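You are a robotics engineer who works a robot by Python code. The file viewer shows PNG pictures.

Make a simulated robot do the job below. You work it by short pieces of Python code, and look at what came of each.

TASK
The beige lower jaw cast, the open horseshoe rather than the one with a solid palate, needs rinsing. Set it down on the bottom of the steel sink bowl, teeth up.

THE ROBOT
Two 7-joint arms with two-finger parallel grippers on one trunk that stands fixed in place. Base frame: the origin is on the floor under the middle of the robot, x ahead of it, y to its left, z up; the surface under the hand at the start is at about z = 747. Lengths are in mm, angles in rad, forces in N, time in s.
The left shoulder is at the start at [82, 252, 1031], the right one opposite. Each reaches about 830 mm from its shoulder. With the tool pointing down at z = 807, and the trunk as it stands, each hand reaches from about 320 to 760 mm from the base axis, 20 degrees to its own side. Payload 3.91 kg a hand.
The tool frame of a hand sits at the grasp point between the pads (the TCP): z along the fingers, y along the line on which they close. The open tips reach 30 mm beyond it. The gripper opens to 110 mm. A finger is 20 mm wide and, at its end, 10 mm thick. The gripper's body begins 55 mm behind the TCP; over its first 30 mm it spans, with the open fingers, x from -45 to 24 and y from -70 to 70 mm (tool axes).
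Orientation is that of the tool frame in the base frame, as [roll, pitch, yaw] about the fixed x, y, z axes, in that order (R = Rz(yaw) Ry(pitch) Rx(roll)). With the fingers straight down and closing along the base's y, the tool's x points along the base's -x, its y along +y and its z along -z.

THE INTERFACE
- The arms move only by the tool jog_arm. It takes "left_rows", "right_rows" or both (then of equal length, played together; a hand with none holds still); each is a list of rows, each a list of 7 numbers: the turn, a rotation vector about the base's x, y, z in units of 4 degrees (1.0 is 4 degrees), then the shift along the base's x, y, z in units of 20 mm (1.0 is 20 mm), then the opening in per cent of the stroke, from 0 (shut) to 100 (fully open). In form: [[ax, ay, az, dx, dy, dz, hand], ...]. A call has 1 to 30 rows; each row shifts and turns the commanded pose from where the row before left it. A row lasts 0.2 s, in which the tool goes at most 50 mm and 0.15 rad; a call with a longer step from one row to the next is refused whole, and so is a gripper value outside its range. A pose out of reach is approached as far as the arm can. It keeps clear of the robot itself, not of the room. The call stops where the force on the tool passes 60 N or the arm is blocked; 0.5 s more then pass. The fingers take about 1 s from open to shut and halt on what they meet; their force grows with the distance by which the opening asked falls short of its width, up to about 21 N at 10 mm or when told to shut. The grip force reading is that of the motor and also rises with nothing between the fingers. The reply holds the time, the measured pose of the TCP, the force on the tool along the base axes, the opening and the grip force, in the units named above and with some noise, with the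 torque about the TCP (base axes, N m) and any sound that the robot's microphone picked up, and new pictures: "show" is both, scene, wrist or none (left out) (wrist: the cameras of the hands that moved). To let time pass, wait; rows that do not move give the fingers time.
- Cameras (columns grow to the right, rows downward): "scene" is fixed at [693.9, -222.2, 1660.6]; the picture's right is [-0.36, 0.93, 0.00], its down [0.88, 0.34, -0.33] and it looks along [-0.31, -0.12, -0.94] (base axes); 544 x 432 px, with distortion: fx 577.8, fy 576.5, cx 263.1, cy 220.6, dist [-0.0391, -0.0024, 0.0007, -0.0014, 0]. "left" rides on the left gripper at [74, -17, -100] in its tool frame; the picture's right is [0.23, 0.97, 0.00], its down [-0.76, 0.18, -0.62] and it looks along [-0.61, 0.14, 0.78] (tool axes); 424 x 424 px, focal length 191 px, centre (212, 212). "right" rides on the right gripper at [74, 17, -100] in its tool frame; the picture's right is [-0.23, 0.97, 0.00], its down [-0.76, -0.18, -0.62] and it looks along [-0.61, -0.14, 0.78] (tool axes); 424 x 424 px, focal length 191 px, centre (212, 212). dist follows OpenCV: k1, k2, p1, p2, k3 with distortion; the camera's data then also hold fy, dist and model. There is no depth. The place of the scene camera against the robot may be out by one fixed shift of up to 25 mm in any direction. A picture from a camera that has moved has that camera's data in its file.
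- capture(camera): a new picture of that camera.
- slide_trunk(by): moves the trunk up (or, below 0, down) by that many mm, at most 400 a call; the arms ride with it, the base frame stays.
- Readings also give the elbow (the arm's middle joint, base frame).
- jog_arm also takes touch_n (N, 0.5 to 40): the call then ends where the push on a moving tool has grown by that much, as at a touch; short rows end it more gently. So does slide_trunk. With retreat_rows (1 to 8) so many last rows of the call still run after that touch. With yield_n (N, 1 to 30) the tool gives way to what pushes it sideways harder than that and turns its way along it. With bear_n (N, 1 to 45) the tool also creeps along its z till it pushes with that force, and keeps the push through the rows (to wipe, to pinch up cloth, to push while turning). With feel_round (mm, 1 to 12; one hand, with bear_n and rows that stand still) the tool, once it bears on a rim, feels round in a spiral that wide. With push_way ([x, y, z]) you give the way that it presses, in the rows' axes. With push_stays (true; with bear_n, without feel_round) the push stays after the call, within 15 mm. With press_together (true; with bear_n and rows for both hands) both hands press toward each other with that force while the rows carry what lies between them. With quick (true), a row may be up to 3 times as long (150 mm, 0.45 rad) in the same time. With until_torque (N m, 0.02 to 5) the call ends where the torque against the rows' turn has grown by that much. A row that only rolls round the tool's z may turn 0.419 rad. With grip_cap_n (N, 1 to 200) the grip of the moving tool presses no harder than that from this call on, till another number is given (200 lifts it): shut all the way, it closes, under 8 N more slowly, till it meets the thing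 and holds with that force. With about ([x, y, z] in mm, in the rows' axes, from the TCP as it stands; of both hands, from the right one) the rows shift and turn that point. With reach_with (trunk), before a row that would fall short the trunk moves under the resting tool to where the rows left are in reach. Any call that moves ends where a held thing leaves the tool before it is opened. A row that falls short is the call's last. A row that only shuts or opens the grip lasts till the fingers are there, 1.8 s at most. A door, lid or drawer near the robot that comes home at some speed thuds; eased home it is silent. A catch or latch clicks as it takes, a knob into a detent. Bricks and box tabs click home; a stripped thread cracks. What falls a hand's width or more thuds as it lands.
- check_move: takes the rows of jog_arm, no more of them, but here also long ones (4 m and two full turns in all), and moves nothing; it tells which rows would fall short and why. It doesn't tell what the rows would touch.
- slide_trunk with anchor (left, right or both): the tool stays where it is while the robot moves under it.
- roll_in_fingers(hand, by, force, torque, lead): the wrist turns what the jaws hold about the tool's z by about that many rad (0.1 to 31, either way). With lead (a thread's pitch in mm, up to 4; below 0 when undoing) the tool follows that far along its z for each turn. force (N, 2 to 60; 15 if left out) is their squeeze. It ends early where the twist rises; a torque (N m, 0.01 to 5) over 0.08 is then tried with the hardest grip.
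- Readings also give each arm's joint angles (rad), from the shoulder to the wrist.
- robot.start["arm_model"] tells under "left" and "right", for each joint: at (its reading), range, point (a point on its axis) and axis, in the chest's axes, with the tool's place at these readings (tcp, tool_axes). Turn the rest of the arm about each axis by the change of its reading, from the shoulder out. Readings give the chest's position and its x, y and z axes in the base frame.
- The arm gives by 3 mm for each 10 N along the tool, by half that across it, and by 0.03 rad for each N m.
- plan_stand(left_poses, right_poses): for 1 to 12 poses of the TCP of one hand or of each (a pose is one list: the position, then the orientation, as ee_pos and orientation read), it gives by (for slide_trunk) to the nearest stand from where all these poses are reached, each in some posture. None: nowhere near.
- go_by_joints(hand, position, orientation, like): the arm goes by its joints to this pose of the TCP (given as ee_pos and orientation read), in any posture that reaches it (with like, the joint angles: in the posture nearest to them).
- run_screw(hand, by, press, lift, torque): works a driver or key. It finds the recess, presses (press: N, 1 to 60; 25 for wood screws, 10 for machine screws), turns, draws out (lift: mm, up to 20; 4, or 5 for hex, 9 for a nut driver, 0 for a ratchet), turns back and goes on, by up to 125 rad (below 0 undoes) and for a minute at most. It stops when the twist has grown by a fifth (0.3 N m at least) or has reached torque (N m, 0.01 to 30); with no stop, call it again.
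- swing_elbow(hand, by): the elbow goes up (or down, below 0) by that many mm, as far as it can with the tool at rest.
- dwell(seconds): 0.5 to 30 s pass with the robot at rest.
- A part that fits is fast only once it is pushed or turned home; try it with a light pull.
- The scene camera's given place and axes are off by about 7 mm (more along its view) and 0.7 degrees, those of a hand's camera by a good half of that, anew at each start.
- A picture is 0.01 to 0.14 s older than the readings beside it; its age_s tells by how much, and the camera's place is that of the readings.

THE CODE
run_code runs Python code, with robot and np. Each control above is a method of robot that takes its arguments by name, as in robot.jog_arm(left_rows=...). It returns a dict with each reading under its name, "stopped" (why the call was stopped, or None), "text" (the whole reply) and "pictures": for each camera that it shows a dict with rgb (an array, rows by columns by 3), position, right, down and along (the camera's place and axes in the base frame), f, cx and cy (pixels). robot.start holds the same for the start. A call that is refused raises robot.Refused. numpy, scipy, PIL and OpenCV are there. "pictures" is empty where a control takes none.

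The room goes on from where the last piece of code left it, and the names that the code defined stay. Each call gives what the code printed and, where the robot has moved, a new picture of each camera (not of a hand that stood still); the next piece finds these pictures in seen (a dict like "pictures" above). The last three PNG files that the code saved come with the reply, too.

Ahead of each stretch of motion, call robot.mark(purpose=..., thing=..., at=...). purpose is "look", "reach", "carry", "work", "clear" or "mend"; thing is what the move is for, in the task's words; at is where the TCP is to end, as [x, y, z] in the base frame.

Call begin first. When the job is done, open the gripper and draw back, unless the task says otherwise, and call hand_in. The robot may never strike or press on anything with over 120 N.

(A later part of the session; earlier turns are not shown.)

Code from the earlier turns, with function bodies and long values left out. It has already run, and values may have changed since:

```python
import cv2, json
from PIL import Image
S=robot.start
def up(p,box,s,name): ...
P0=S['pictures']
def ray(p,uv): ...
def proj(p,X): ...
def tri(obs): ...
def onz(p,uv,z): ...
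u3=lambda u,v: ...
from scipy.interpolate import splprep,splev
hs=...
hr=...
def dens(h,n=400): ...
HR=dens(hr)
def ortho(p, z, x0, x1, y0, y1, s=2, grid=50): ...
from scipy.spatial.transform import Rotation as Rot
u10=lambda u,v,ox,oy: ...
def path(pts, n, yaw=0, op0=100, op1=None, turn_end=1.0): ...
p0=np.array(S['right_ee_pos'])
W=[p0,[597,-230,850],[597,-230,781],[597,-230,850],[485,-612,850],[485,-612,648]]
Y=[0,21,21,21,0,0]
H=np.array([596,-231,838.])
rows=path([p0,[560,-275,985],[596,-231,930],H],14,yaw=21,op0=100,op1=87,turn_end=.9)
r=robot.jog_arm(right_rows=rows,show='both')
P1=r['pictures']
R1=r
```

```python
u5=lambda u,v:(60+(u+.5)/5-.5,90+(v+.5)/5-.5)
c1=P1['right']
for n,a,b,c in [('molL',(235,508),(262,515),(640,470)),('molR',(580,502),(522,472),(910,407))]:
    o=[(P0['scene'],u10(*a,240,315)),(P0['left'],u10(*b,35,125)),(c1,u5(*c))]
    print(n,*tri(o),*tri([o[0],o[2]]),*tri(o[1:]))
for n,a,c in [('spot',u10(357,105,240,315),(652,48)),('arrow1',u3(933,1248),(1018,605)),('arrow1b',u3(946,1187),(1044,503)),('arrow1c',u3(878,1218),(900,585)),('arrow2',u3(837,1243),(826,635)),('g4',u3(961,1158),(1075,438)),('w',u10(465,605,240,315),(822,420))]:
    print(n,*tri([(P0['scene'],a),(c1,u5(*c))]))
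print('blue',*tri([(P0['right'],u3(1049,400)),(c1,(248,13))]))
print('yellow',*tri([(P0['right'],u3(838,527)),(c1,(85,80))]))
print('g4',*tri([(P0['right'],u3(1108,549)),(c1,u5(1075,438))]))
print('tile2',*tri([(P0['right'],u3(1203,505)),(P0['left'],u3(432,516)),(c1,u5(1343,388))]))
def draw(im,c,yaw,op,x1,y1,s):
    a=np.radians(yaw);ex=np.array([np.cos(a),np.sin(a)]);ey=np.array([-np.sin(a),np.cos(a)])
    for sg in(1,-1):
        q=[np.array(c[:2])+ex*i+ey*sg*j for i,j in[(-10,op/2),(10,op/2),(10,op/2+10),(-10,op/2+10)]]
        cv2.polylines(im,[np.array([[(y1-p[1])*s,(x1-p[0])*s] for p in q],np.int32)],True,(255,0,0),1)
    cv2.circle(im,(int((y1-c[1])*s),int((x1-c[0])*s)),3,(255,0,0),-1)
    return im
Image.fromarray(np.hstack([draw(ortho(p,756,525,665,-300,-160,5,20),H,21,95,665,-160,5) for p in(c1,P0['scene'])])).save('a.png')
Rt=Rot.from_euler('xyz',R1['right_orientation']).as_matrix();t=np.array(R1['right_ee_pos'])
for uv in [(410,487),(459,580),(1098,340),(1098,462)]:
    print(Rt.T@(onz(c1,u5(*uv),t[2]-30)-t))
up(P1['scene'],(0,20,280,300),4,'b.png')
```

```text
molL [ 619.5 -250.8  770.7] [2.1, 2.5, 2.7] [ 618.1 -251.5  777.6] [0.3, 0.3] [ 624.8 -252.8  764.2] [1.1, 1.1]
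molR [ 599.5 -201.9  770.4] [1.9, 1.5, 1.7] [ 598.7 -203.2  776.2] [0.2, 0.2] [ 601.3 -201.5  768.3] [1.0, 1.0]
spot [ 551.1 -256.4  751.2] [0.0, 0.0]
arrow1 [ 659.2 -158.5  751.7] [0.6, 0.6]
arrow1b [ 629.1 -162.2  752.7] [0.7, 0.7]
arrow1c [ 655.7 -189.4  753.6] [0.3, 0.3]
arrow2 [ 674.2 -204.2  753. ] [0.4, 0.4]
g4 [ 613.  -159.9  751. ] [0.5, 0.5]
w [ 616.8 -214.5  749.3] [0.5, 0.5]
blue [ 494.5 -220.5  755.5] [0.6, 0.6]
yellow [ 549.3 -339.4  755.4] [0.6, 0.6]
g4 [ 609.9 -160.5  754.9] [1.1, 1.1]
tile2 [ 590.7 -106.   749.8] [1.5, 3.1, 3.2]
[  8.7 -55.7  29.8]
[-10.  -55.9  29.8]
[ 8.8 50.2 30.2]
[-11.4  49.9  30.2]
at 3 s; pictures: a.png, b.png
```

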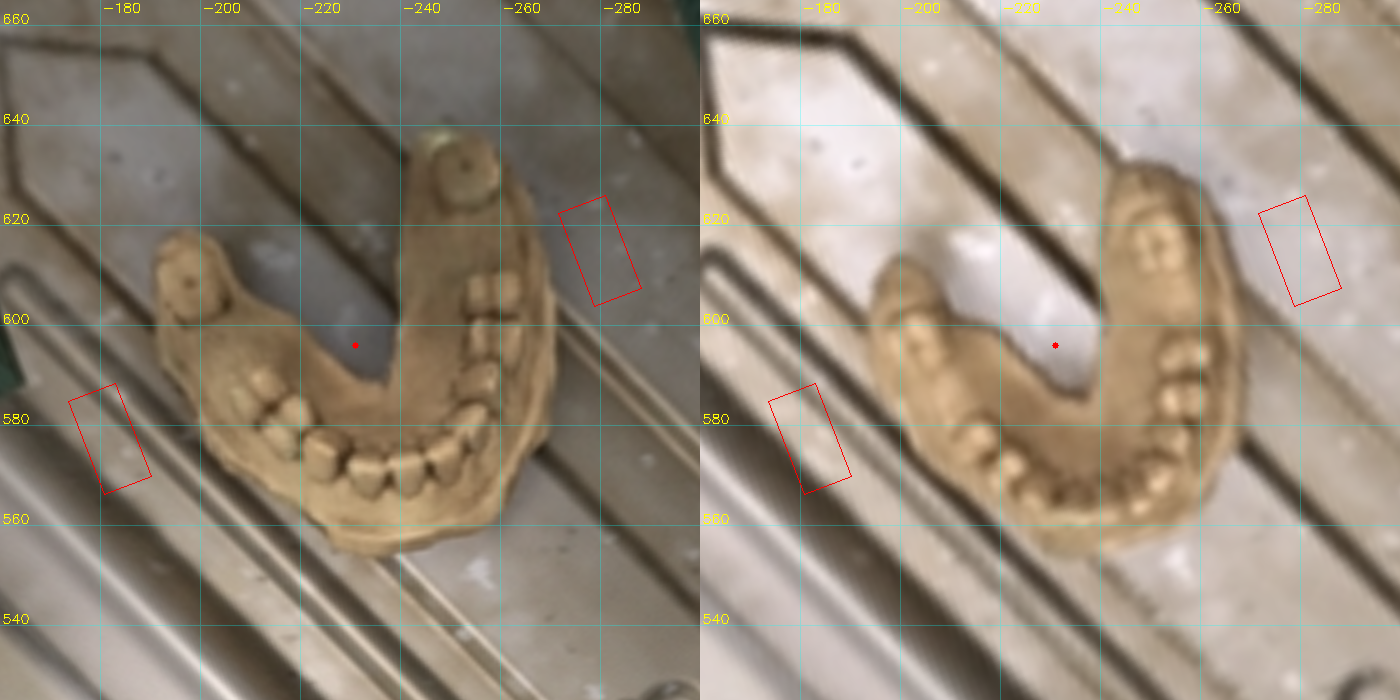

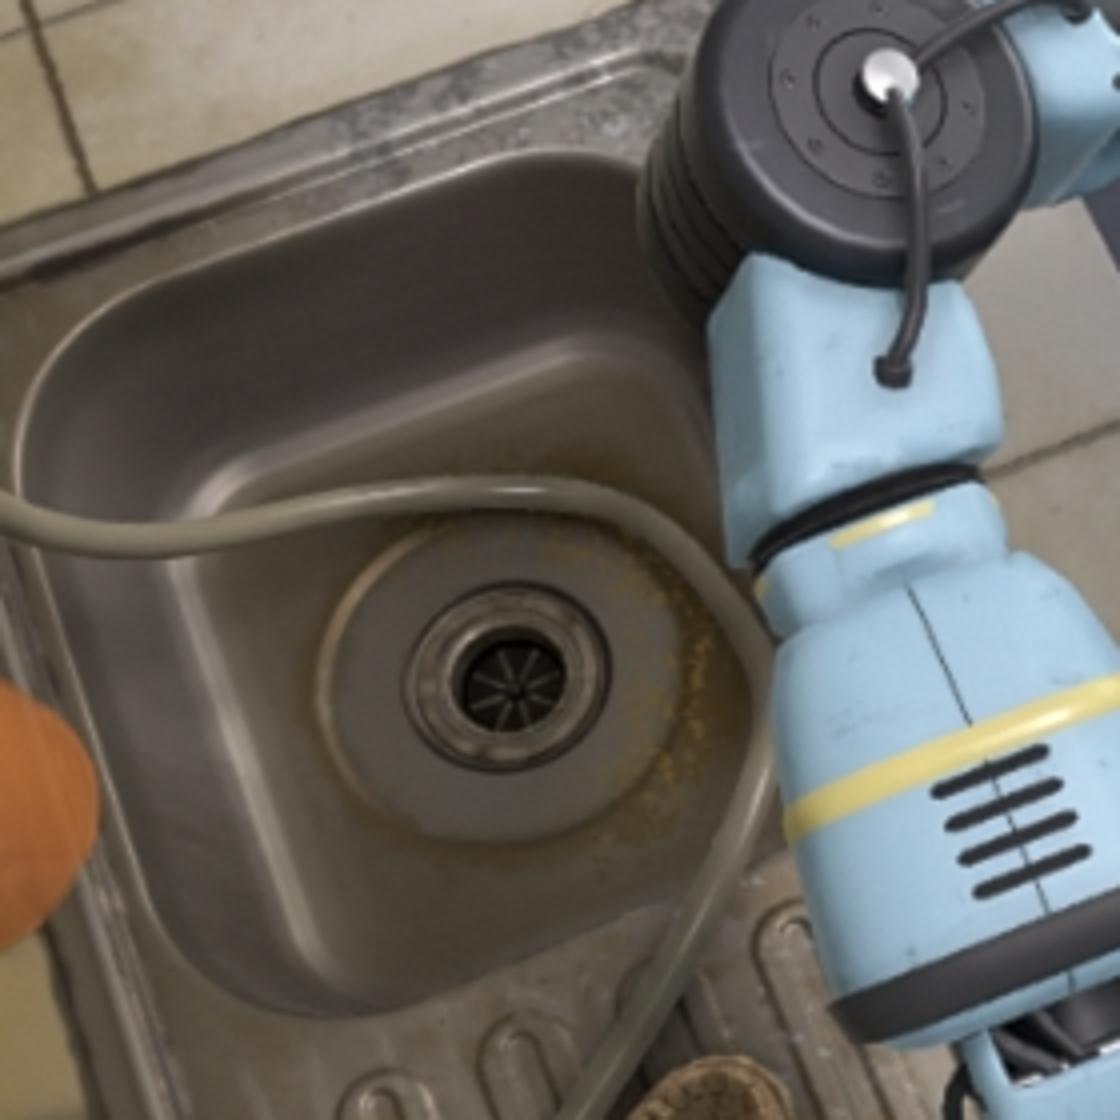

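```python
for h,pts in [('right',[(400,570),(428,630),(873,466),(872,543)]),('left',[(412,463),(412,540),(866,562),(836,618)])]:
    Rt=Rot.from_euler('xyz',S[h+'_orientation']).as_matrix();t=np.array(S[h+'_ee_pos'])
    print(h,Rt.T@(P0[h]['position']-t))
    for uv in pts: print(Rt.T@(onz(P0[h],u3(*uv),t[2]-30)-t))
a=np.vstack([P0['right']['rgb'][140:290,40:400],P1['right']['rgb'][140:290,40:400]])
up(a,(0,0,360,300),4,'a.png')
```

```text
right [ 72.9  16.6 -99.9]
[  8.6 -63.1  30. ]
[-11.7 -64.9  30. ]
[ 9.7 58.5 30. ]
[-11.3  58.8  30. ]
left [ 72.8 -15.9 -99.4]
[ 10.7 -55.   30. ]
[-10.1 -55.2  30. ]
[10.4 60.5 30. ]
[-8.2 60.9 30. ]
at 3 s; pictures: a.png
```

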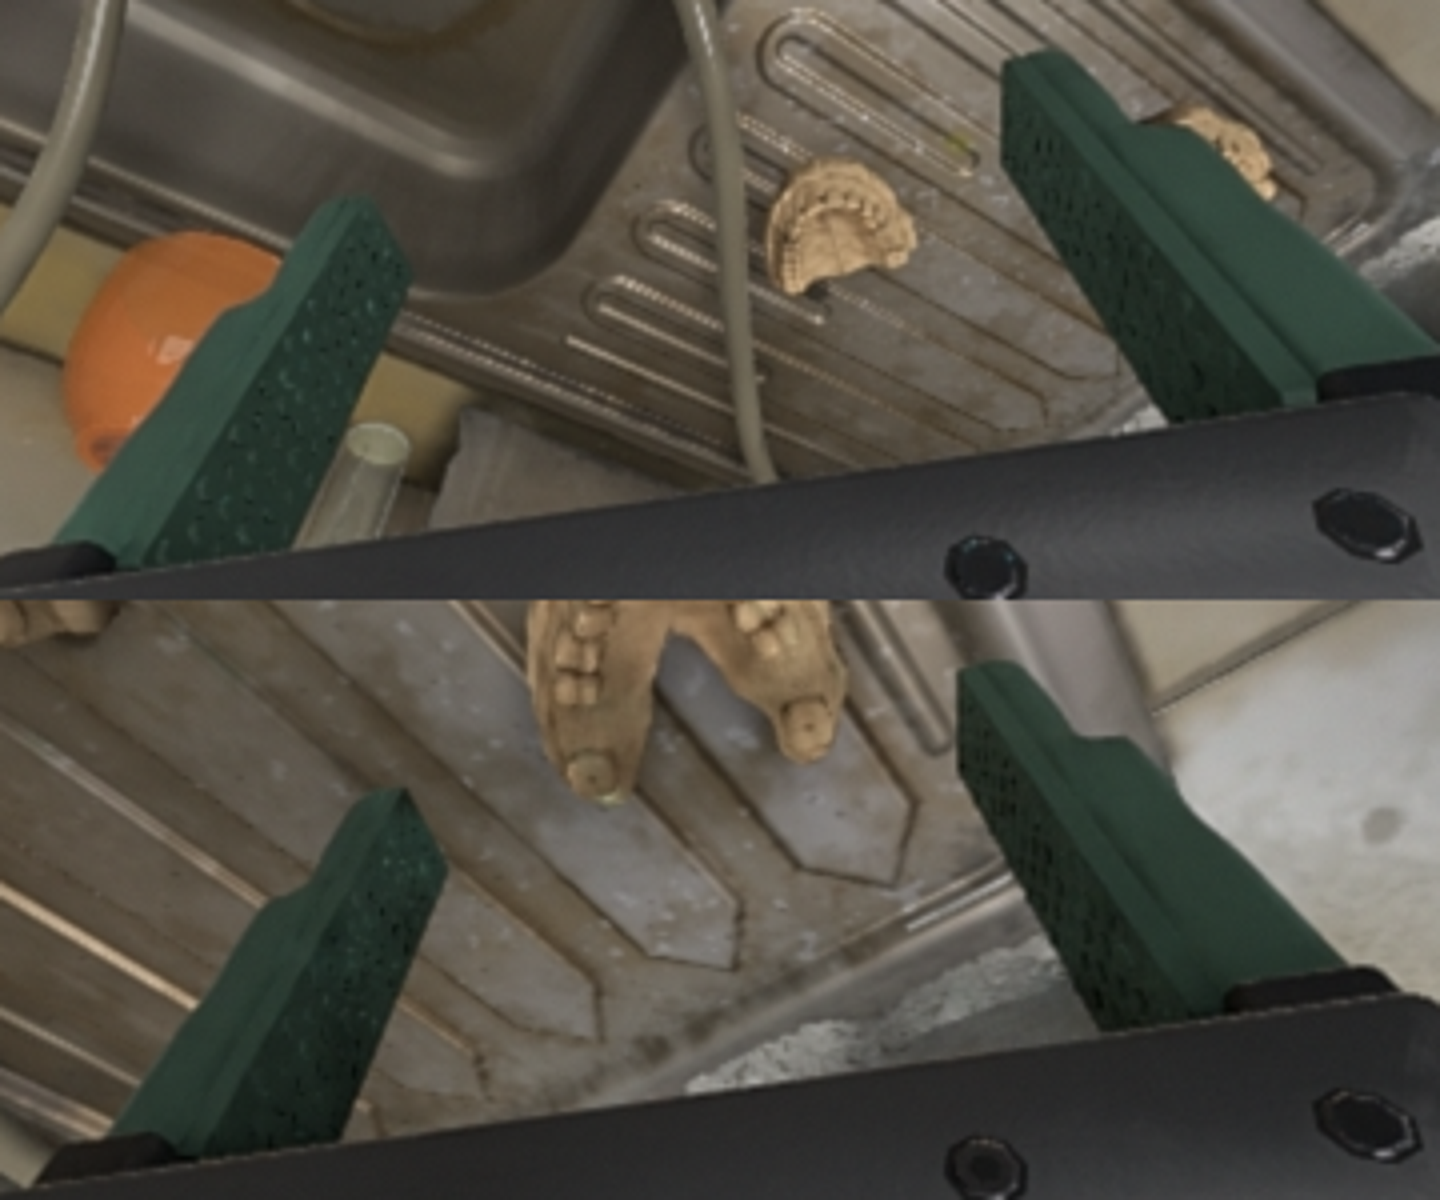

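```python
from scipy.optimize import least_squares
views={'s':('scene',P0['scene']),'r0':('right',P0['right']),'r1':('right',P1['right']),'l':('left',P0['left'])}
us=lambda u,v:u10(u,v,240,315);ul=lambda u,v:u10(u,v,35,125)
OB={'drain':{'s':u3(386,577),'r0':u3(404,321)},
'ring':{'s':u3(380,567),'r0':u3(395,324)},
'blue':{'s':u3(926,900),'r0':u3(1049,400),'l':u3(207,312),'r1':(248,13)},
'yellow':{'s':u3(678,922),'r0':u3(838,527),'l':u3(8,375),'r1':(85,80)},
'tile':{'s':u3(1249,1063),'l':u3(566,428)},
'tile2':{'s':(280+585/8-.5,372+92/8-.5),'l':u3(432,516),'r0':u3(1203,505),'r1':u5(1343,388)},
'g1':{'s':u3(752,685),'r0':u3(810,303)},
'g2':{'s':u3(207,910),'r0':u3(548,675)},
'g4':{'s':u3(961,1158),'r0':u3(1108,549),'r1':u5(1075,438)},
'molL':{'s':us(235,508),'l':ul(262,515),'r1':u5(640,470)},
'molR':{'s':us(580,502),'l':ul(522,472),'r1':u5(910,407)},
'spot':{'s':us(357,105),'r1':u5(652,48)},
'a1':{'s':u3(933,1248),'r1':u5(1018,605)},
'a1b':{'s':u3(946,1187),'r1':u5(1044,503)},
'a1c':{'s':u3(878,1218),'r1':u5(900,585)},
'a2':{'s':u3(837,1243),'r1':u5(826,635)},
'w':{'s':us(465,605),'r1':u5(822,420)}}
def tips(R,h):
    Rt=Rot.from_euler('xyz',R[h+'_orientation']).as_matrix();t=np.array(R[h+'_ee_pos']);o=R[h+'_opening']/2
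    return lambda dz,dy:[t+Rt@np.array(q) for q in[(10,-o-dy,30+dz),(-10,-o-dy,30+dz),(10,o+dy,30+dz),(-10,o+dy,30+dz)]]
KN=[('r0',tips(S,'right'),[u3(*q) for q in[(400,570),(428,630),(873,466),(872,543)]]),
('l',tips(S,'left'),[u3(*q) for q in[(412,463),(412,540),(866,562),(836,618)]]),
('r1',tips(R1,'right'),[u5(*q) for q in[(410,487),(459,580),(1098,340),(1098,462)]])]
def fix(p,e):
    A=np.stack([p['right'],p['down'],p['along']],1);q=dict(p)
    q['position']=p['position']+A@e[:3];B=A@Rot.from_rotvec(np.radians(e[3:6])).as_matrix()
    q['right'],q['down'],q['along']=B.T;return q
def BA(sdz=2,sdy=1):
    names=list(OB);X0=np.array([tri([(views[v][1],uv) for v,uv in OB[n].items()])[0] for n in names])
    def res(x):
        E={'scene':x[:6],'right':x[6:12],'left':x[12:18]};C={v:fix(p,E[c]) for v,(c,p) in views.items()}
        X=x[20:].reshape(-1,3);o=[]
        for n,Xi in zip(names,X):
            for v,uv in OB[n].items(): o+=list((proj(C[v],Xi)[0]-uv)/.6)
        for v,f,uvs in KN: o+=list(((proj(C[v],f(x[18],x[19]))-uvs)/.8).ravel())
        o+=list(x[:6]/[10,10,15,.6,.6,.6])+list(x[6:12]/[3,3,6,.4,.4,.4])+list(x[12:18]/[3,3,6,.4,.4,.4])+[x[18]/sdz,x[19]/sdy]
        return np.array(o)
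    s=least_squares(res,np.r_[np.zeros(20),X0.ravel()],loss='soft_l1')
    x=s.x;print('cost',s.cost,'\n',x[:18].reshape(3,6),x[18:20])
    for n,Xi in zip(names,x[20:].reshape(-1,3)):print(n,Xi,end='; ')
    print();return x
xb=BA();xb2=BA(6,2)
```

```text
cost 32.752723252088465 
 [[-1.9 -0.9  4.7 -0.2  0.2 -0.2]
 [ 2.4 -2.   4.9 -0.1 -0.   0. ]
 [-2.3 -0.7 -1.  -0.6 -0.3  0.2]] [-1.1  3. ]
drain [ 387.8 -620.9  600.4]; ring [ 386.9 -622.6  614.5]; blue [ 496.7 -219.   753.3]; yellow [ 552.  -337.5  748.8]; tile [515.4 -34.3 749.7]; tile2 [ 591.1 -110.   752.6]; g1 [ 416.3 -349.7  748.6]; g2 [ 637.3 -571.4  749. ]; g4 [ 613.  -157.9  748.9]; molL [ 617.9 -249.1  775.6]; molR [ 598.4 -201.5  775.3]; spot [ 551.8 -253.4  751.8]; a1 [ 659.1 -156.4  749. ]; a1b [ 629.1 -160.2  750.2]; a1c [ 655.5 -187.2  751. ]; a2 [ 674.  -201.9  750.3]; w [ 616.9 -212.5  747.4]; 
cost 31.010346916557914 
 [[-1.7 -1.5  3.1 -0.2  0.2 -0.2]
 [ 2.5 -1.1  2.9 -0.1 -0.1  0. ]
 [-2.3  0.2 -3.  -0.6 -0.3  0.2]] [-2.4  3.4]
drain [ 387.4 -620.7  603.2]; ring [ 386.5 -622.3  617.3]; blue [ 496.2 -219.1  755.6]; yellow [ 551.5 -337.5  751.1]; tile [514.9 -34.4 751.9]; tile2 [ 590.6 -110.2  754.8]; g1 [ 415.8 -349.7  750.9]; g2 [ 636.6 -571.2  751.5]; g4 [ 612.4 -158.1  751.2]; molL [ 617.3 -249.1  777.9]; molR [ 597.9 -201.6  777.5]; spot [ 551.3 -253.5  754.1]; a1 [ 658.5 -156.6  751.3]; a1b [ 628.6 -160.3  752.5]; a1c [ 655.  -187.3  753.3]; a2 [ 673.4 -202.   752.6]; w [ 616.4 -212.6  749.7];
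at 3 s; pictures: none, as the robot has not moved
```

```python
G=np.array([597.5,-229.5,782.])
robot.mark(purpose='reach',thing='beige lower jaw cast',at=G.tolist())
d=(G-H)/12/20
r=robot.jog_arm(right_rows=[[0,0,0,*d.tolist(),87]]*12,touch_n=4,show='both');print(r['text'])
P2=r['pictures'];R2=r
up(P2['right'],(60,90,360,290),5,'a.png')
```

```text
time: 6.0
left_ee_pos: [466.7, -1.0, 984.6]
left_orientation: [-3.141, 0.0, 3.141]
left_wrist_force: [-0.3, 0.2, -0.4]
left_torque: [0.0, -0.01, 0.03]
left_opening: 109.8
left_grip_force: 0.0
left_joint angles: [2.349, 0.209, -1.365, 1.634, -1.37, 1.799, -1.676]
left_elbow: [406.5, 291.8, 1097.0]
right_ee_pos: [597.0, -230.4, 783.1]
right_orientation: [3.138, -0.001, -2.774]
right_wrist_force: [0.8, 0.2, 0.6]
right_torque: [0.0, 0.02, 0.01]
right_opening: 95.3
right_grip_force: 0.2
right_joint angles: [-0.775, 2.562, 1.059, 1.443, 1.806, -1.203, 0.408]
right_elbow: [372.5, -412.8, 1075.9]
right joints allow a turn about the tool's z of: [2.443, -3.316]
trunk travel left (down, up): [-292.0, 222.0]
chest position: [65.6, 0.8, 1044.4]
chest axes: [[0.829, 0.0, -0.5592], [0.0, 1.0, 0.0], [0.5592, 0.0, 0.829]]
at 6 s; pictures: scene, right, a.png
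```

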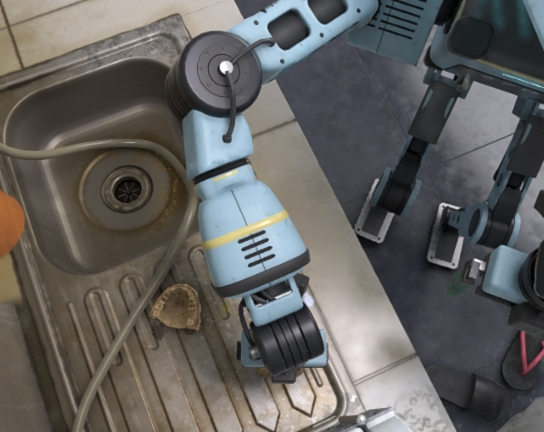

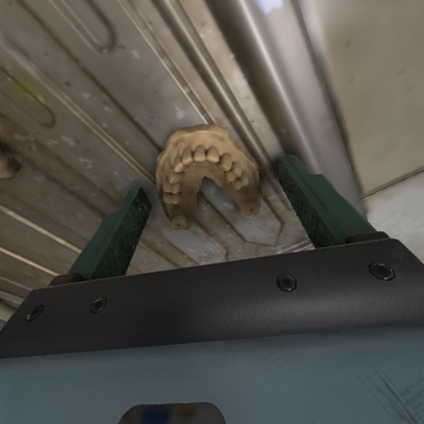

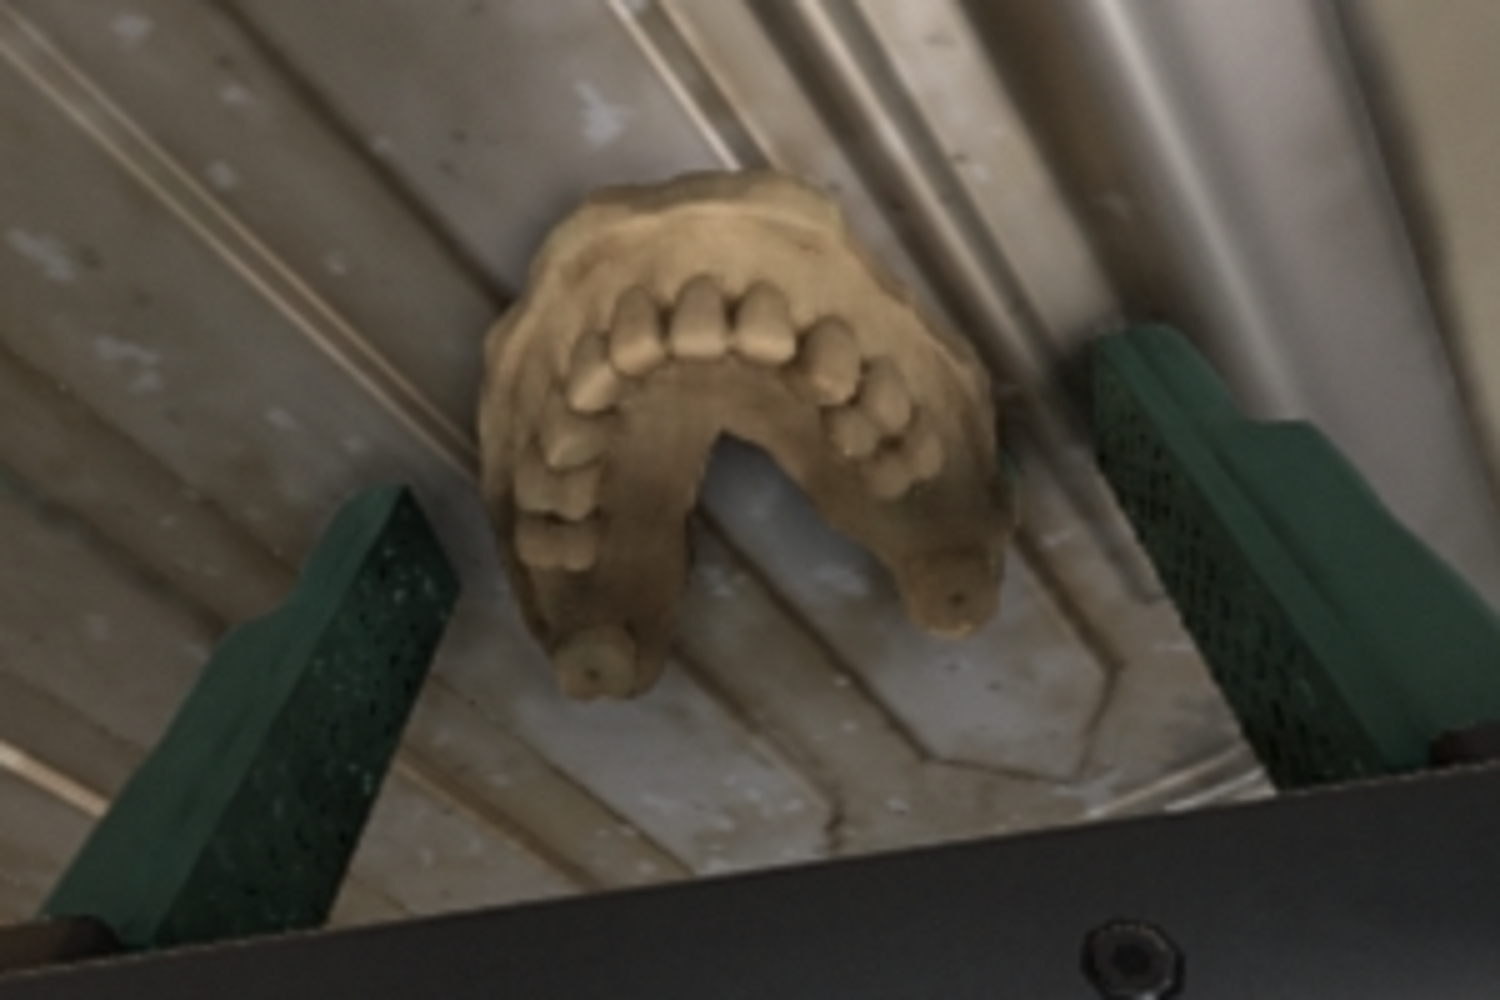

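```python
views['r2']=('right',P2['right'])
for n,uv in {'molL':(595,673),'molR':(958,600),'spot':(603,120),'a1':(1076,779),'a1b':(1117,667),'a1c':(925,757),'w':(836,578)}.items(): OB[n]['r2']=u5(*uv)
OB['spot']['r1']=u5(654,53)
OB['d1']={'r1':u5(375,92),'r2':u5(221,175)}
OB['d2']={'r1':u5(455,163),'r2':u5(336,264)}
OB['d3']={'r1':u5(830,516),'r2':u5(842,680)}
OB['d4']={'r1':u5(403,282),'r2':u5(277,418)}
OB['d5']={'r1':u5(876,631),'r2':u5(898,805)}
OB['d6']={'r1':u5(952,520),'r2':u5(996,686)}
OB['yellow']['r2']=(26,91)
for n in ['spot','d1','d2','d3','d4','d5','d6','w','molL','molR']:
    print(n,*tri([(views[v][1],OB[n][v]) for v in('r1','r2')]))
xb=BA();xb2=BA(6,2)
```

```text
spot [ 551.4 -255.   756.7] [0.7, 0.7]
d1 [ 564.3 -302.2  754.9] [0.7, 0.7]
d2 [ 573.4 -289.   756.3] [0.6, 0.6]
d3 [ 634.5 -210.1  759.7] [0.4, 0.4]
d4 [ 594.3 -298.2  761.5] [0.8, 0.8]
d5 [ 665.2 -193.1  760.2] [0.4, 0.4]
d6 [ 630.5 -183.8  761.7] [0.3, 0.3]
w [ 608.4 -216.7  766. ] [0.6, 0.6]
molL [ 611.7 -250.3  788.6] [0.9, 0.9]
molR [ 591.1 -206.5  792. ] [0.4, 0.4]
cost 50.222488827663994 
 [[-0.4 -1.7 10.7 -0.3  0.2 -0.3]
 [ 0.9 -3.2  4.7 -0.7  0.5  0.2]
 [-1.8 -1.1 -1.  -0.8 -0.5  0.1]] [-1.6  2.8]
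drain [ 392.3 -614.7  609.7]; ring [ 391.3 -616.5  623.2]; blue [ 498.  -219.1  757.4]; yellow [ 553.2 -335.2  753.5]; tile [515.6 -35.2 752.5]; tile2 [ 591.1 -110.8  756.4]; g1 [ 418.4 -348.7  751.5]; g2 [ 637.5 -566.6  754.8]; g4 [ 612.4 -158.2  753.4]; molL [ 617.3 -247.9  779.2]; molR [ 598.1 -201.1  779. ]; spot [ 552.5 -251.9  755.5]; a1 [ 658.  -156.3  753.4]; a1b [ 628.2 -159.9  754. ]; a1c [ 654.8 -187.1  754.3]; a2 [ 673.  -201.4  753.4]; w [ 616.3 -211.8  752.2]; d1 [ 566.6 -299.4  749.1]; d2 [ 575.5 -286.2  750.7]; d3 [ 638.6 -206.6  752.8]; d4 [ 596.8 -295.6  755.4]; d5 [ 669.2 -189.3  754.4]; d6 [ 634.5 -179.8  755. ]; 
cost 48.33564596570014 
 [[-0.4 -2.4  8.4 -0.3  0.2 -0.3]
 [ 1.  -1.8  2.3 -0.7  0.5  0.2]
 [-1.8  0.3 -3.4 -0.8 -0.5  0.1]] [-3.8  3.1]
drain [ 392.  -614.5  613. ]; ring [ 391.  -616.3  626.5]; blue [ 497.7 -219.2  760.2]; yellow [ 552.8 -335.2  756.3]; tile [515.3 -35.3 755.4]; tile2 [ 590.8 -110.9  759.2]; g1 [ 418.1 -348.6  754.4]; g2 [ 637.1 -566.5  757.7]; g4 [ 612.1 -158.3  756.2]; molL [ 616.9 -248.   782. ]; molR [ 597.8 -201.1  781.8]; spot [ 552.2 -252.   758.3]; a1 [ 657.6 -156.4  756.2]; a1b [ 627.9 -159.9  756.8]; a1c [ 654.4 -187.1  757.1]; a2 [ 672.6 -201.4  756.3]; w [ 616.  -211.9  755. ]; d1 [ 566.3 -299.5  751.9]; d2 [ 575.2 -286.2  753.4]; d3 [ 638.3 -206.6  755.6]; d4 [ 596.4 -295.7  758.1]; d5 [ 668.9 -189.4  757.2]; d6 [ 634.2 -179.8  757.8];
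at 6 s; pictures: none, as the robot has not moved
```

```python
r=robot.jog_arm(right_rows=[[0,0,0,0,0,0,0]],grip_cap_n=14,show='wrist');print(r['text'])
P3=r['pictures'];R3=r
up(P3['right'],(60,90,360,290),5,'a.png')
```

```text
time: 7.3
left_ee_pos: [466.6, -1.0, 984.6]
left_orientation: [-3.141, 0.0, 3.141]
left_wrist_force: [-1.0, 0.9, -0.2]
left_mean force: [0.03, 0.1, -0.05]
left_torque: [0.0, 0.02, -0.01]
left_opening: 109.8
left_grip_force: 0.1
left_joint angles: [2.349, 0.209, -1.365, 1.634, -1.37, 1.799, -1.676]
left_elbow: [406.5, 291.8, 1097.0]
right_ee_pos: [597.0, -230.5, 783.1]
right_orientation: [3.14, -0.001, -2.774]
right_wrist_force: [0.2, 0.4, -0.1]
right_mean force: [0.08, 0.12, 0.06]
right_torque: [0.0, -0.05, -0.01]
right_opening: 76.1
right_grip_force: 11.6
right_joint angles: [-0.775, 2.562, 1.059, 1.443, 1.806, -1.203, 0.408]
right_elbow: [372.5, -412.8, 1075.9]
right joints allow a turn about the tool's z of: [2.443, -3.316]
trunk travel left (down, up): [-292.0, 222.0]
chest position: [65.6, 0.8, 1044.4]
chest axes: [[0.8291, 0.0, -0.5591], [0.0, 1.0, 0.0], [0.5591, 0.0, 0.8291]]
at 7 s; pictures: scene, right, a.png
```

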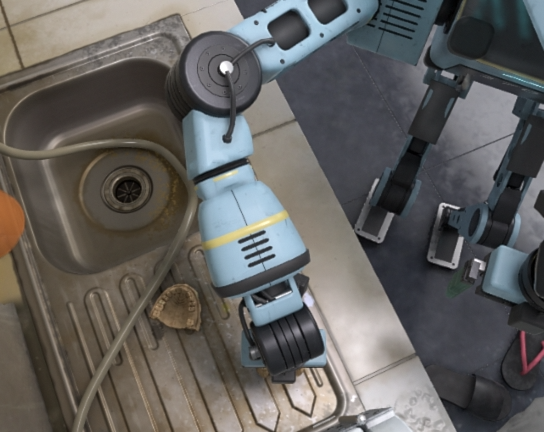

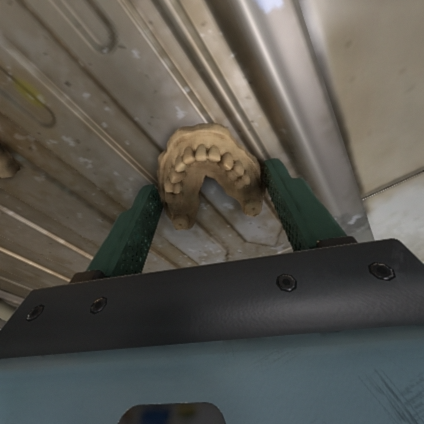

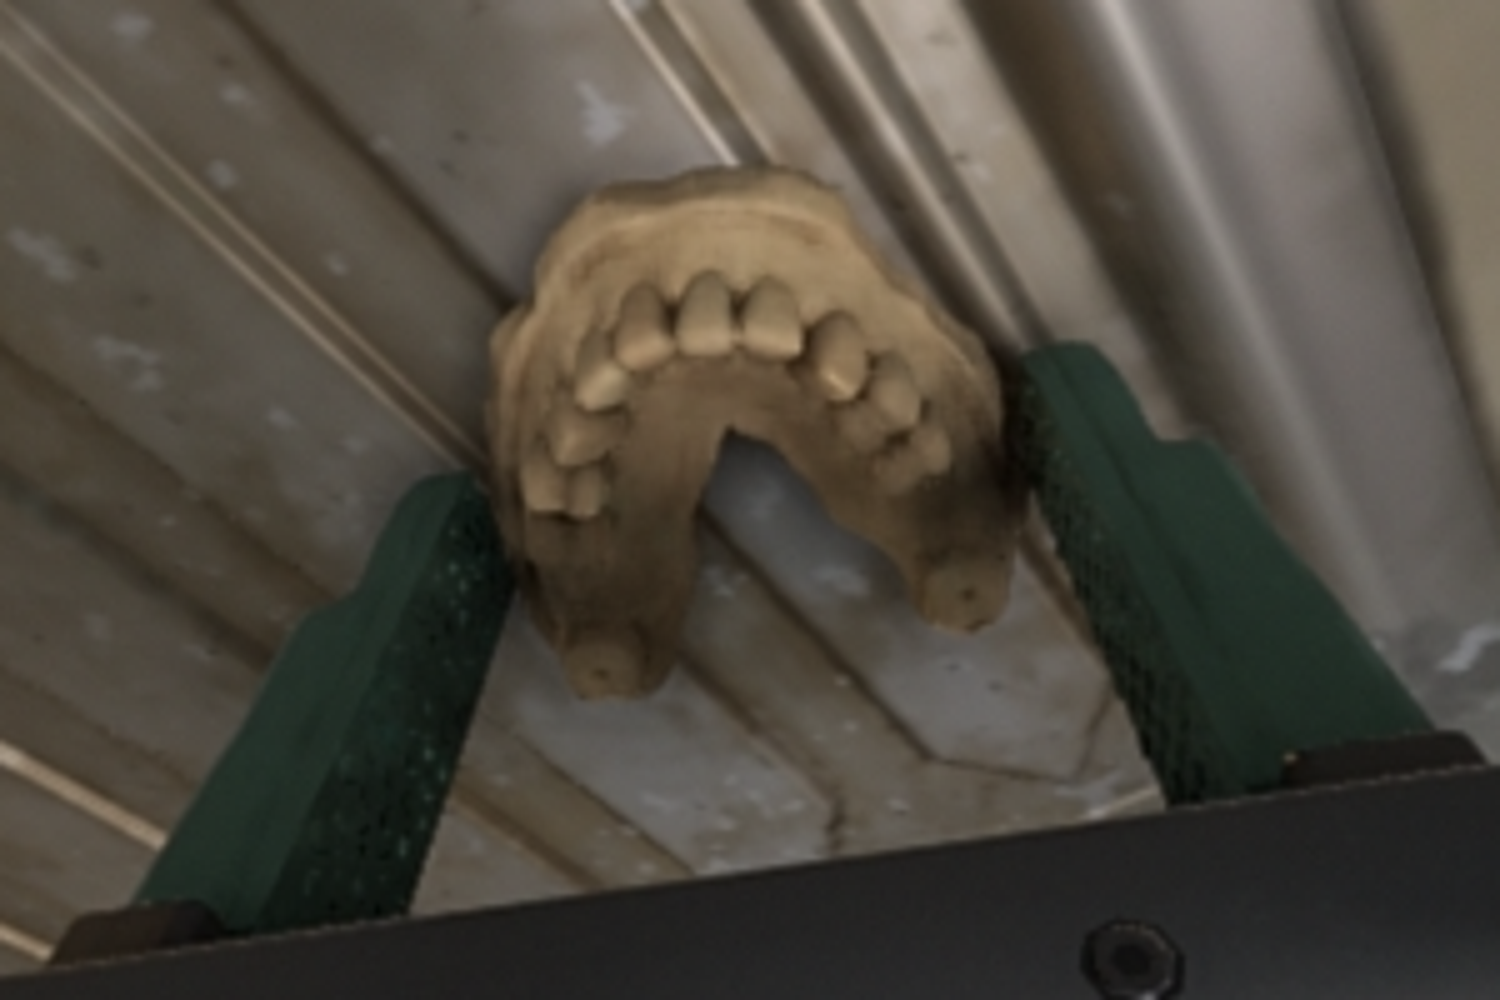

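```python
robot.mark(purpose='carry',thing='beige lower jaw cast',at=[485,-612,652])
L1=np.array([592,-242,845.])
rows=path([G,G+[0,0,40],L1],6,op0=0)
r=robot.jog_arm(right_rows=rows,show='wrist');print(r['text'])
P4=r['pictures'];R4=r
up(P4['right'],(60,90,360,290),5,'a.png')
```

```text
time: 8.9
left_ee_pos: [466.7, -1.1, 984.6]
left_orientation: [-3.141, 0.0, 3.141]
left_wrist_force: [0.2, -0.4, 0.7]
left_torque: [0.0, 0.0, 0.02]
left_opening: 109.8
left_grip_force: 0.1
left_joint angles: [2.349, 0.209, -1.365, 1.634, -1.37, 1.799, -1.676]
left_elbow: [406.2, 291.8, 1094.3]
right_ee_pos: [591.9, -241.8, 845.2]
right_orientation: [3.138, 0.001, -2.774]
right_wrist_force: [0.3, 0.4, -0.8]
right_torque: [0.01, -0.01, -0.02]
right_opening: 76.1
right_grip_force: 12.7
right_joint angles: [-0.667, 2.503, 1.098, 1.499, 1.85, -1.314, 0.396]
right_elbow: [356.6, -429.3, 1105.7]
right joints allow a turn about the tool's z of: [2.618, -3.316]
trunk travel left (down, up): [-292.0, 222.0]
chest position: [65.7, 0.7, 1043.9]
chest axes: [[0.8288, 0.0001, -0.5596], [0.0, 1.0, 0.0001], [0.5596, -0.0001, 0.8288]]
at 9 s; pictures: scene, right, a.png
```

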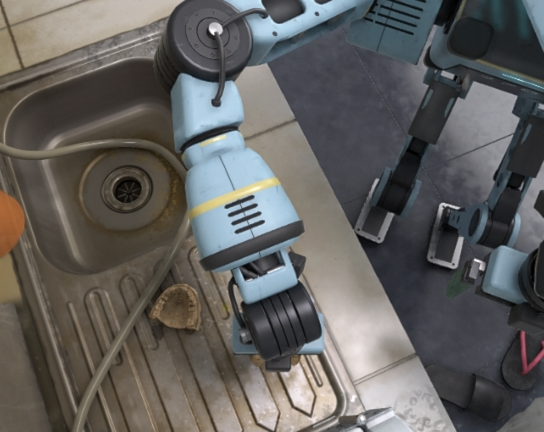

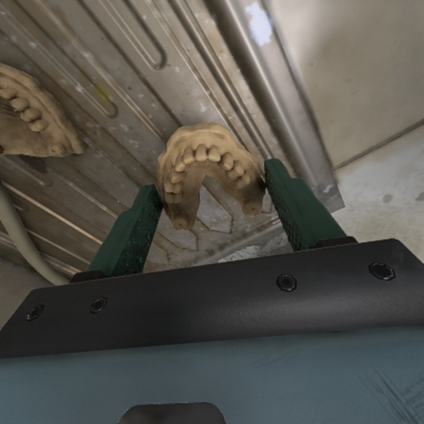

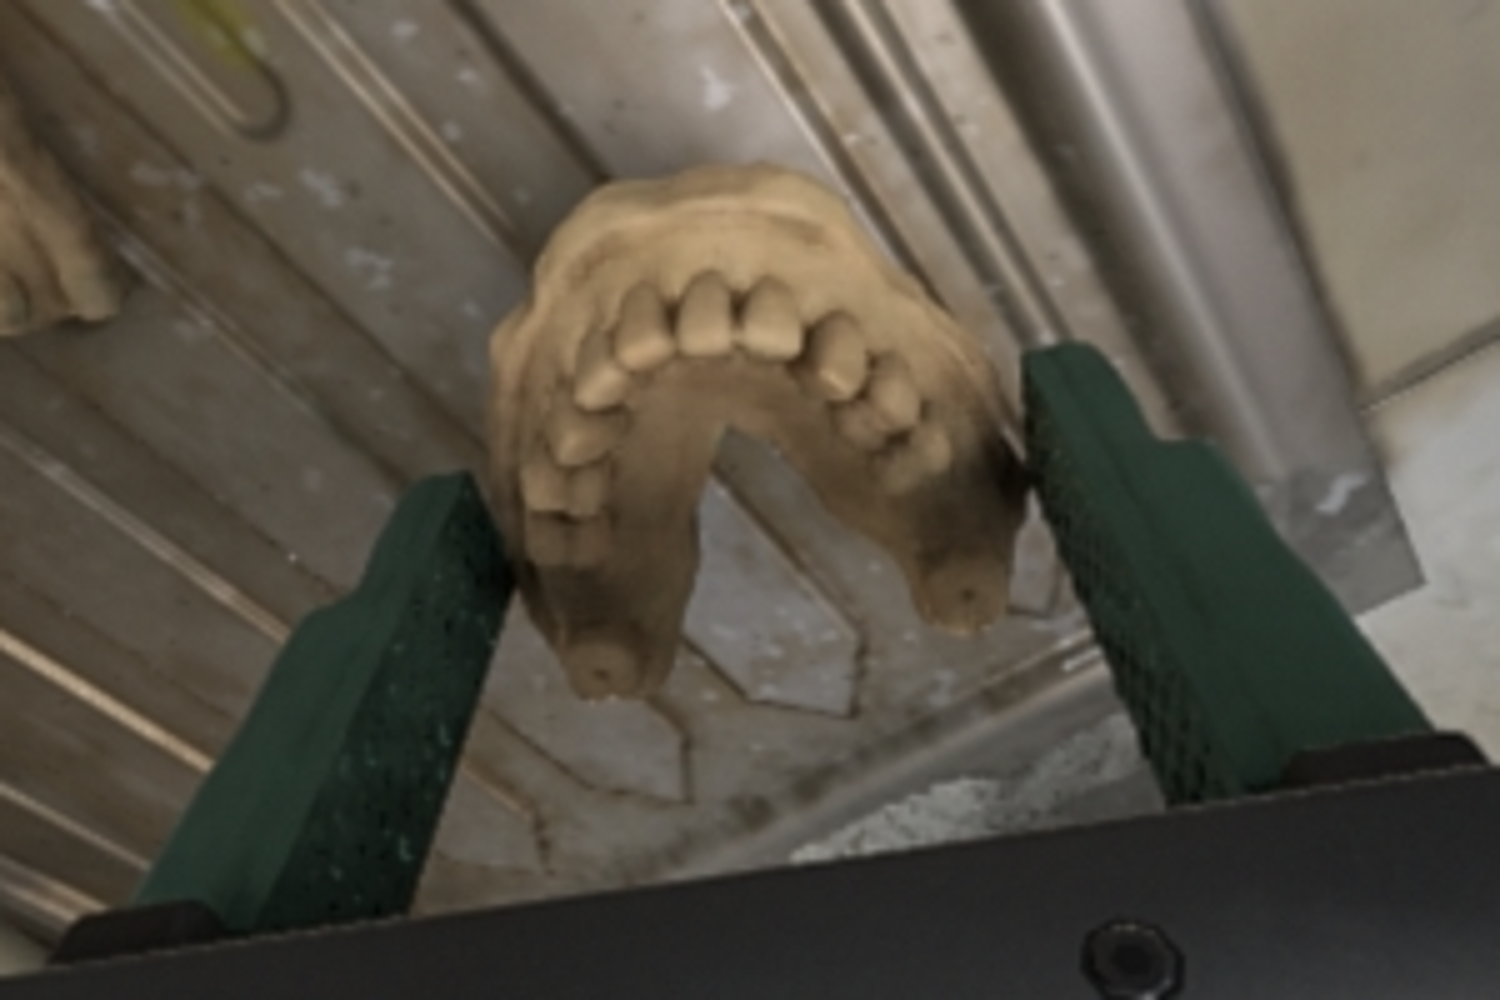

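```python
A=np.array([484,-605,790.])
rows=path([L1,[545,-420,862],[484,-600,872],A],17,yaw=-21,op0=0,turn_end=.9)
print(L1+np.cumsum(np.array(rows)[:,3:6],0)*20)
ck=robot.check_move(right_rows=rows)['text'];print(ck)
if 'every row' in ck:
    r=robot.jog_arm(right_rows=rows,show='both');print(r['text'])
    P5=r['pictures'];R5=r
    up(P5['right'],(0,0,424,300),3,'a.png')
    up(P5['scene'],(0,0,300,300),4,'b.png')
```

```text
[[ 591.1 -245.3  845.3]
 [ 588.5 -255.2  846.2]
 [ 584.1 -271.3  847.7]
 [ 578.2 -293.1  849.6]
 [ 570.7 -319.8  851.7]
 [ 561.9 -350.4  853.9]
 [ 552.1 -384.   855.6]
 [ 541.5 -419.4  856.6]
 [ 530.6 -455.3  856.4]
 [ 519.7 -490.5  854.4]
 [ 509.3 -523.7  850.2]
 [ 499.9 -553.3  842.9]
 [ 492.2 -577.6  832. ]
 [ 487.  -594.3  817.8]
 [ 484.6 -602.4  803.4]
 [ 484.  -604.7  793.5]
 [ 484.  -605.   790. ]]
every row is in reach
time: 12.6
left_ee_pos: [466.6, -1.1, 984.8]
left_orientation: [-3.141, 0.0, 3.141]
left_wrist_force: [0.9, -0.7, -0.6]
left_torque: [-0.02, -0.01, 0.01]
left_opening: 109.8
left_grip_force: 0.1
left_joint angles: [2.353, 0.209, -1.363, 1.634, -1.368, 1.801, -1.674]
left_elbow: [407.3, 293.2, 1098.8]
right_ee_pos: [482.7, -604.6, 789.6]
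right_orientation: [3.139, 0.002, -3.137]
right_wrist_force: [0.2, 0.3, -1.0]
right_torque: [0.02, -0.03, -0.01]
right_opening: 76.1
right_grip_force: 12.2
right_joint angles: [-0.588, 1.815, 0.915, 1.354, 1.728, -1.318, -0.028]
right_elbow: [183.3, -567.3, 1050.1]
right joints allow a turn about the tool's z of: [2.967, -2.967]
trunk travel left (down, up): [-292.0, 222.0]
chest position: [65.7, -0.8, 1042.7]
chest axes: [[0.8281, 0.0, -0.5605], [0.0, 1.0, 0.0], [0.5605, 0.0, 0.8281]]
at 13 s; pictures: scene, right, a.png, b.png
```

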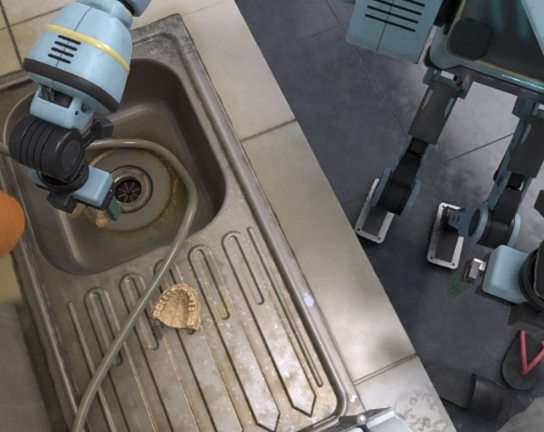

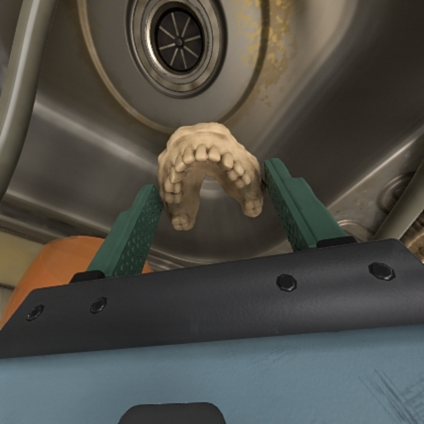

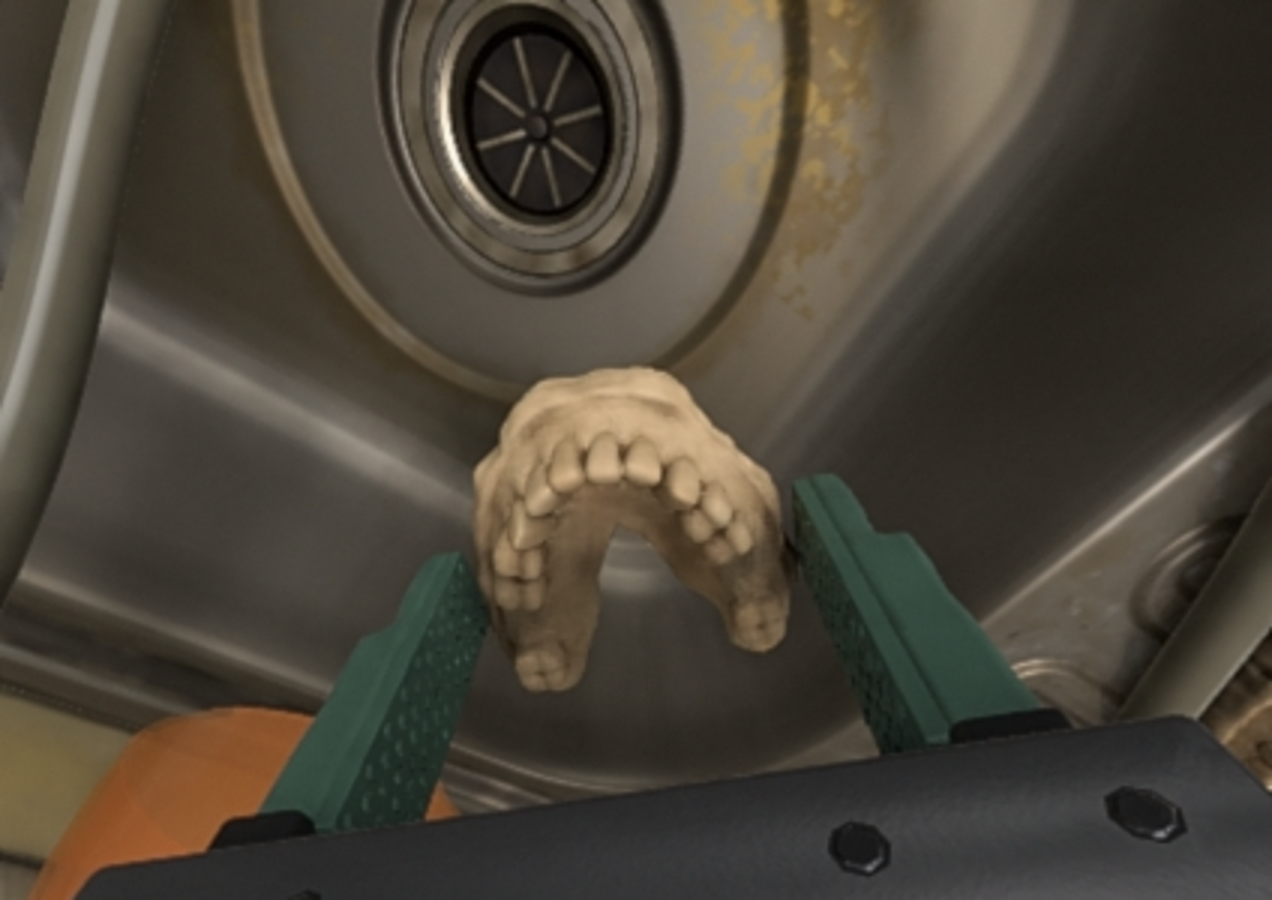

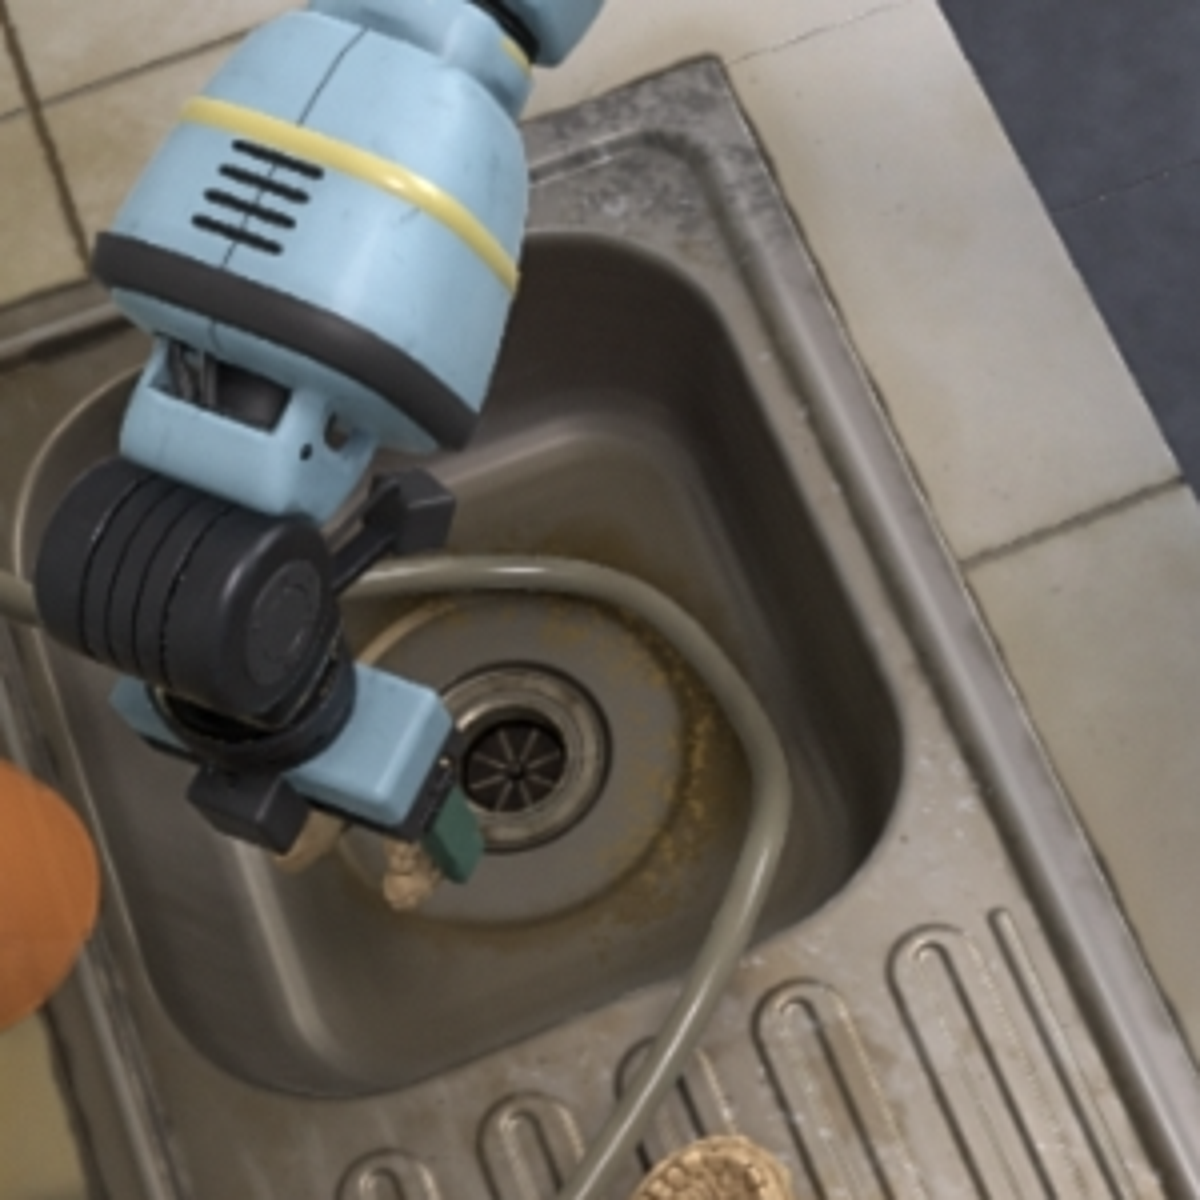

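```python
views['r5']=('right',P5['right'])
OB['drain']['r5']=u3(538,125)
for n in OB: OB[n].pop('r2',None)
for n in ['d1','d2','d3','d4','d5','d6']: OB.pop(n)
print(tri([(views[v][1],uv) for v,uv in OB['drain'].items()]))
xb=BA()
c5=fix(P5['right'],xb[6:12]);cs=fix(P5['scene'],xb[:6]);cr0=fix(P0['right'],xb[6:12])
def circ(P):
    A_=np.c_[2*P[:,:2],np.ones(len(P))];s=np.linalg.lstsq(A_,(P[:,:2]**2).sum(1),rcond=None)[0];return np.r_[s[:2],np.sqrt(s[2]+s[0]**2+s[1]**2)]
e5=[(236,0),(245,80),(275,180),(325,270),(395,345),(470,390),(700,345),(760,260),(795,160),(808,60)]
es=[(237,580),(250,510),(290,465),(262,650),(320,688),(390,695),(450,675),(500,625),(518,560)]
for z in(610,615,620,625,630):
    print(z,circ(np.array([onz(c5,u3(*q),z) for q in e5])),circ(np.array([onz(cs,u3(*q),z) for q in es])))
T=np.array([490,-612,0])
Image.fromarray(np.hstack([draw(ortho(p,620,330,610,-760,-480,2.7,20),T,0,90,610,-480,2.7) for p in(c5,fix(P0['scene'],xb[:6]))])).save('a.png')
Image.fromarray(np.hstack([draw(ortho(p,749,330,610,-760,-480,2.7,20),T,0,120,610,-480,2.7) for p in(c5,fix(P0['scene'],xb[:6]))])).save('b.png')
```

```text
(array([ 386.7, -620.6,  610.1]), [2.4, 2.0, 2.3])
cost 35.09885524473452 
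 [[-2.6 -0.5  5.6 -0.2  0.3 -0.3]
 [ 2.  -2.5  5.2 -0.4  0.1 -0. ]
 [-2.3 -0.7 -0.7 -0.6 -0.3  0.2]] [-1.3  2.8]
drain [ 391.3 -616.7  609. ]; ring [ 389.1 -620.6  618.3]; blue [ 497.3 -219.2  753.7]; yellow [ 552.7 -337.1  749.1]; tile [515.7 -34.3 749.8]; tile2 [ 591.5 -109.9  752.8]; g1 [ 417.2 -349.7  748.9]; g2 [ 638.1 -570.   751. ]; g4 [ 613.2 -157.8  749.6]; molL [ 618.3 -248.9  775.6]; molR [ 598.8 -201.4  775.1]; spot [ 552.7 -252.9  754.1]; a1 [ 659.4 -156.2  749.4]; a1b [ 629.4 -160.   750.4]; a1c [ 655.9 -186.9  751.4]; a2 [ 674.3 -201.6  750.7]; w [ 617.3 -212.3  747.6]; 
610 [ 391.5 -619.5   97.6] [ 383.1 -626.8   93.3]
615 [ 391.9 -618.9   95.8] [ 384.6 -624.9   92.8]
620 [ 392.3 -618.3   94. ] [ 386.1 -623.    92.4]
625 [ 392.7 -617.7   92.3] [ 387.6 -621.1   92. ]
630 [ 393.1 -617.1   90.5] [ 389.  -619.1   91.5]
at 13 s; pictures: a.png, b.png
```

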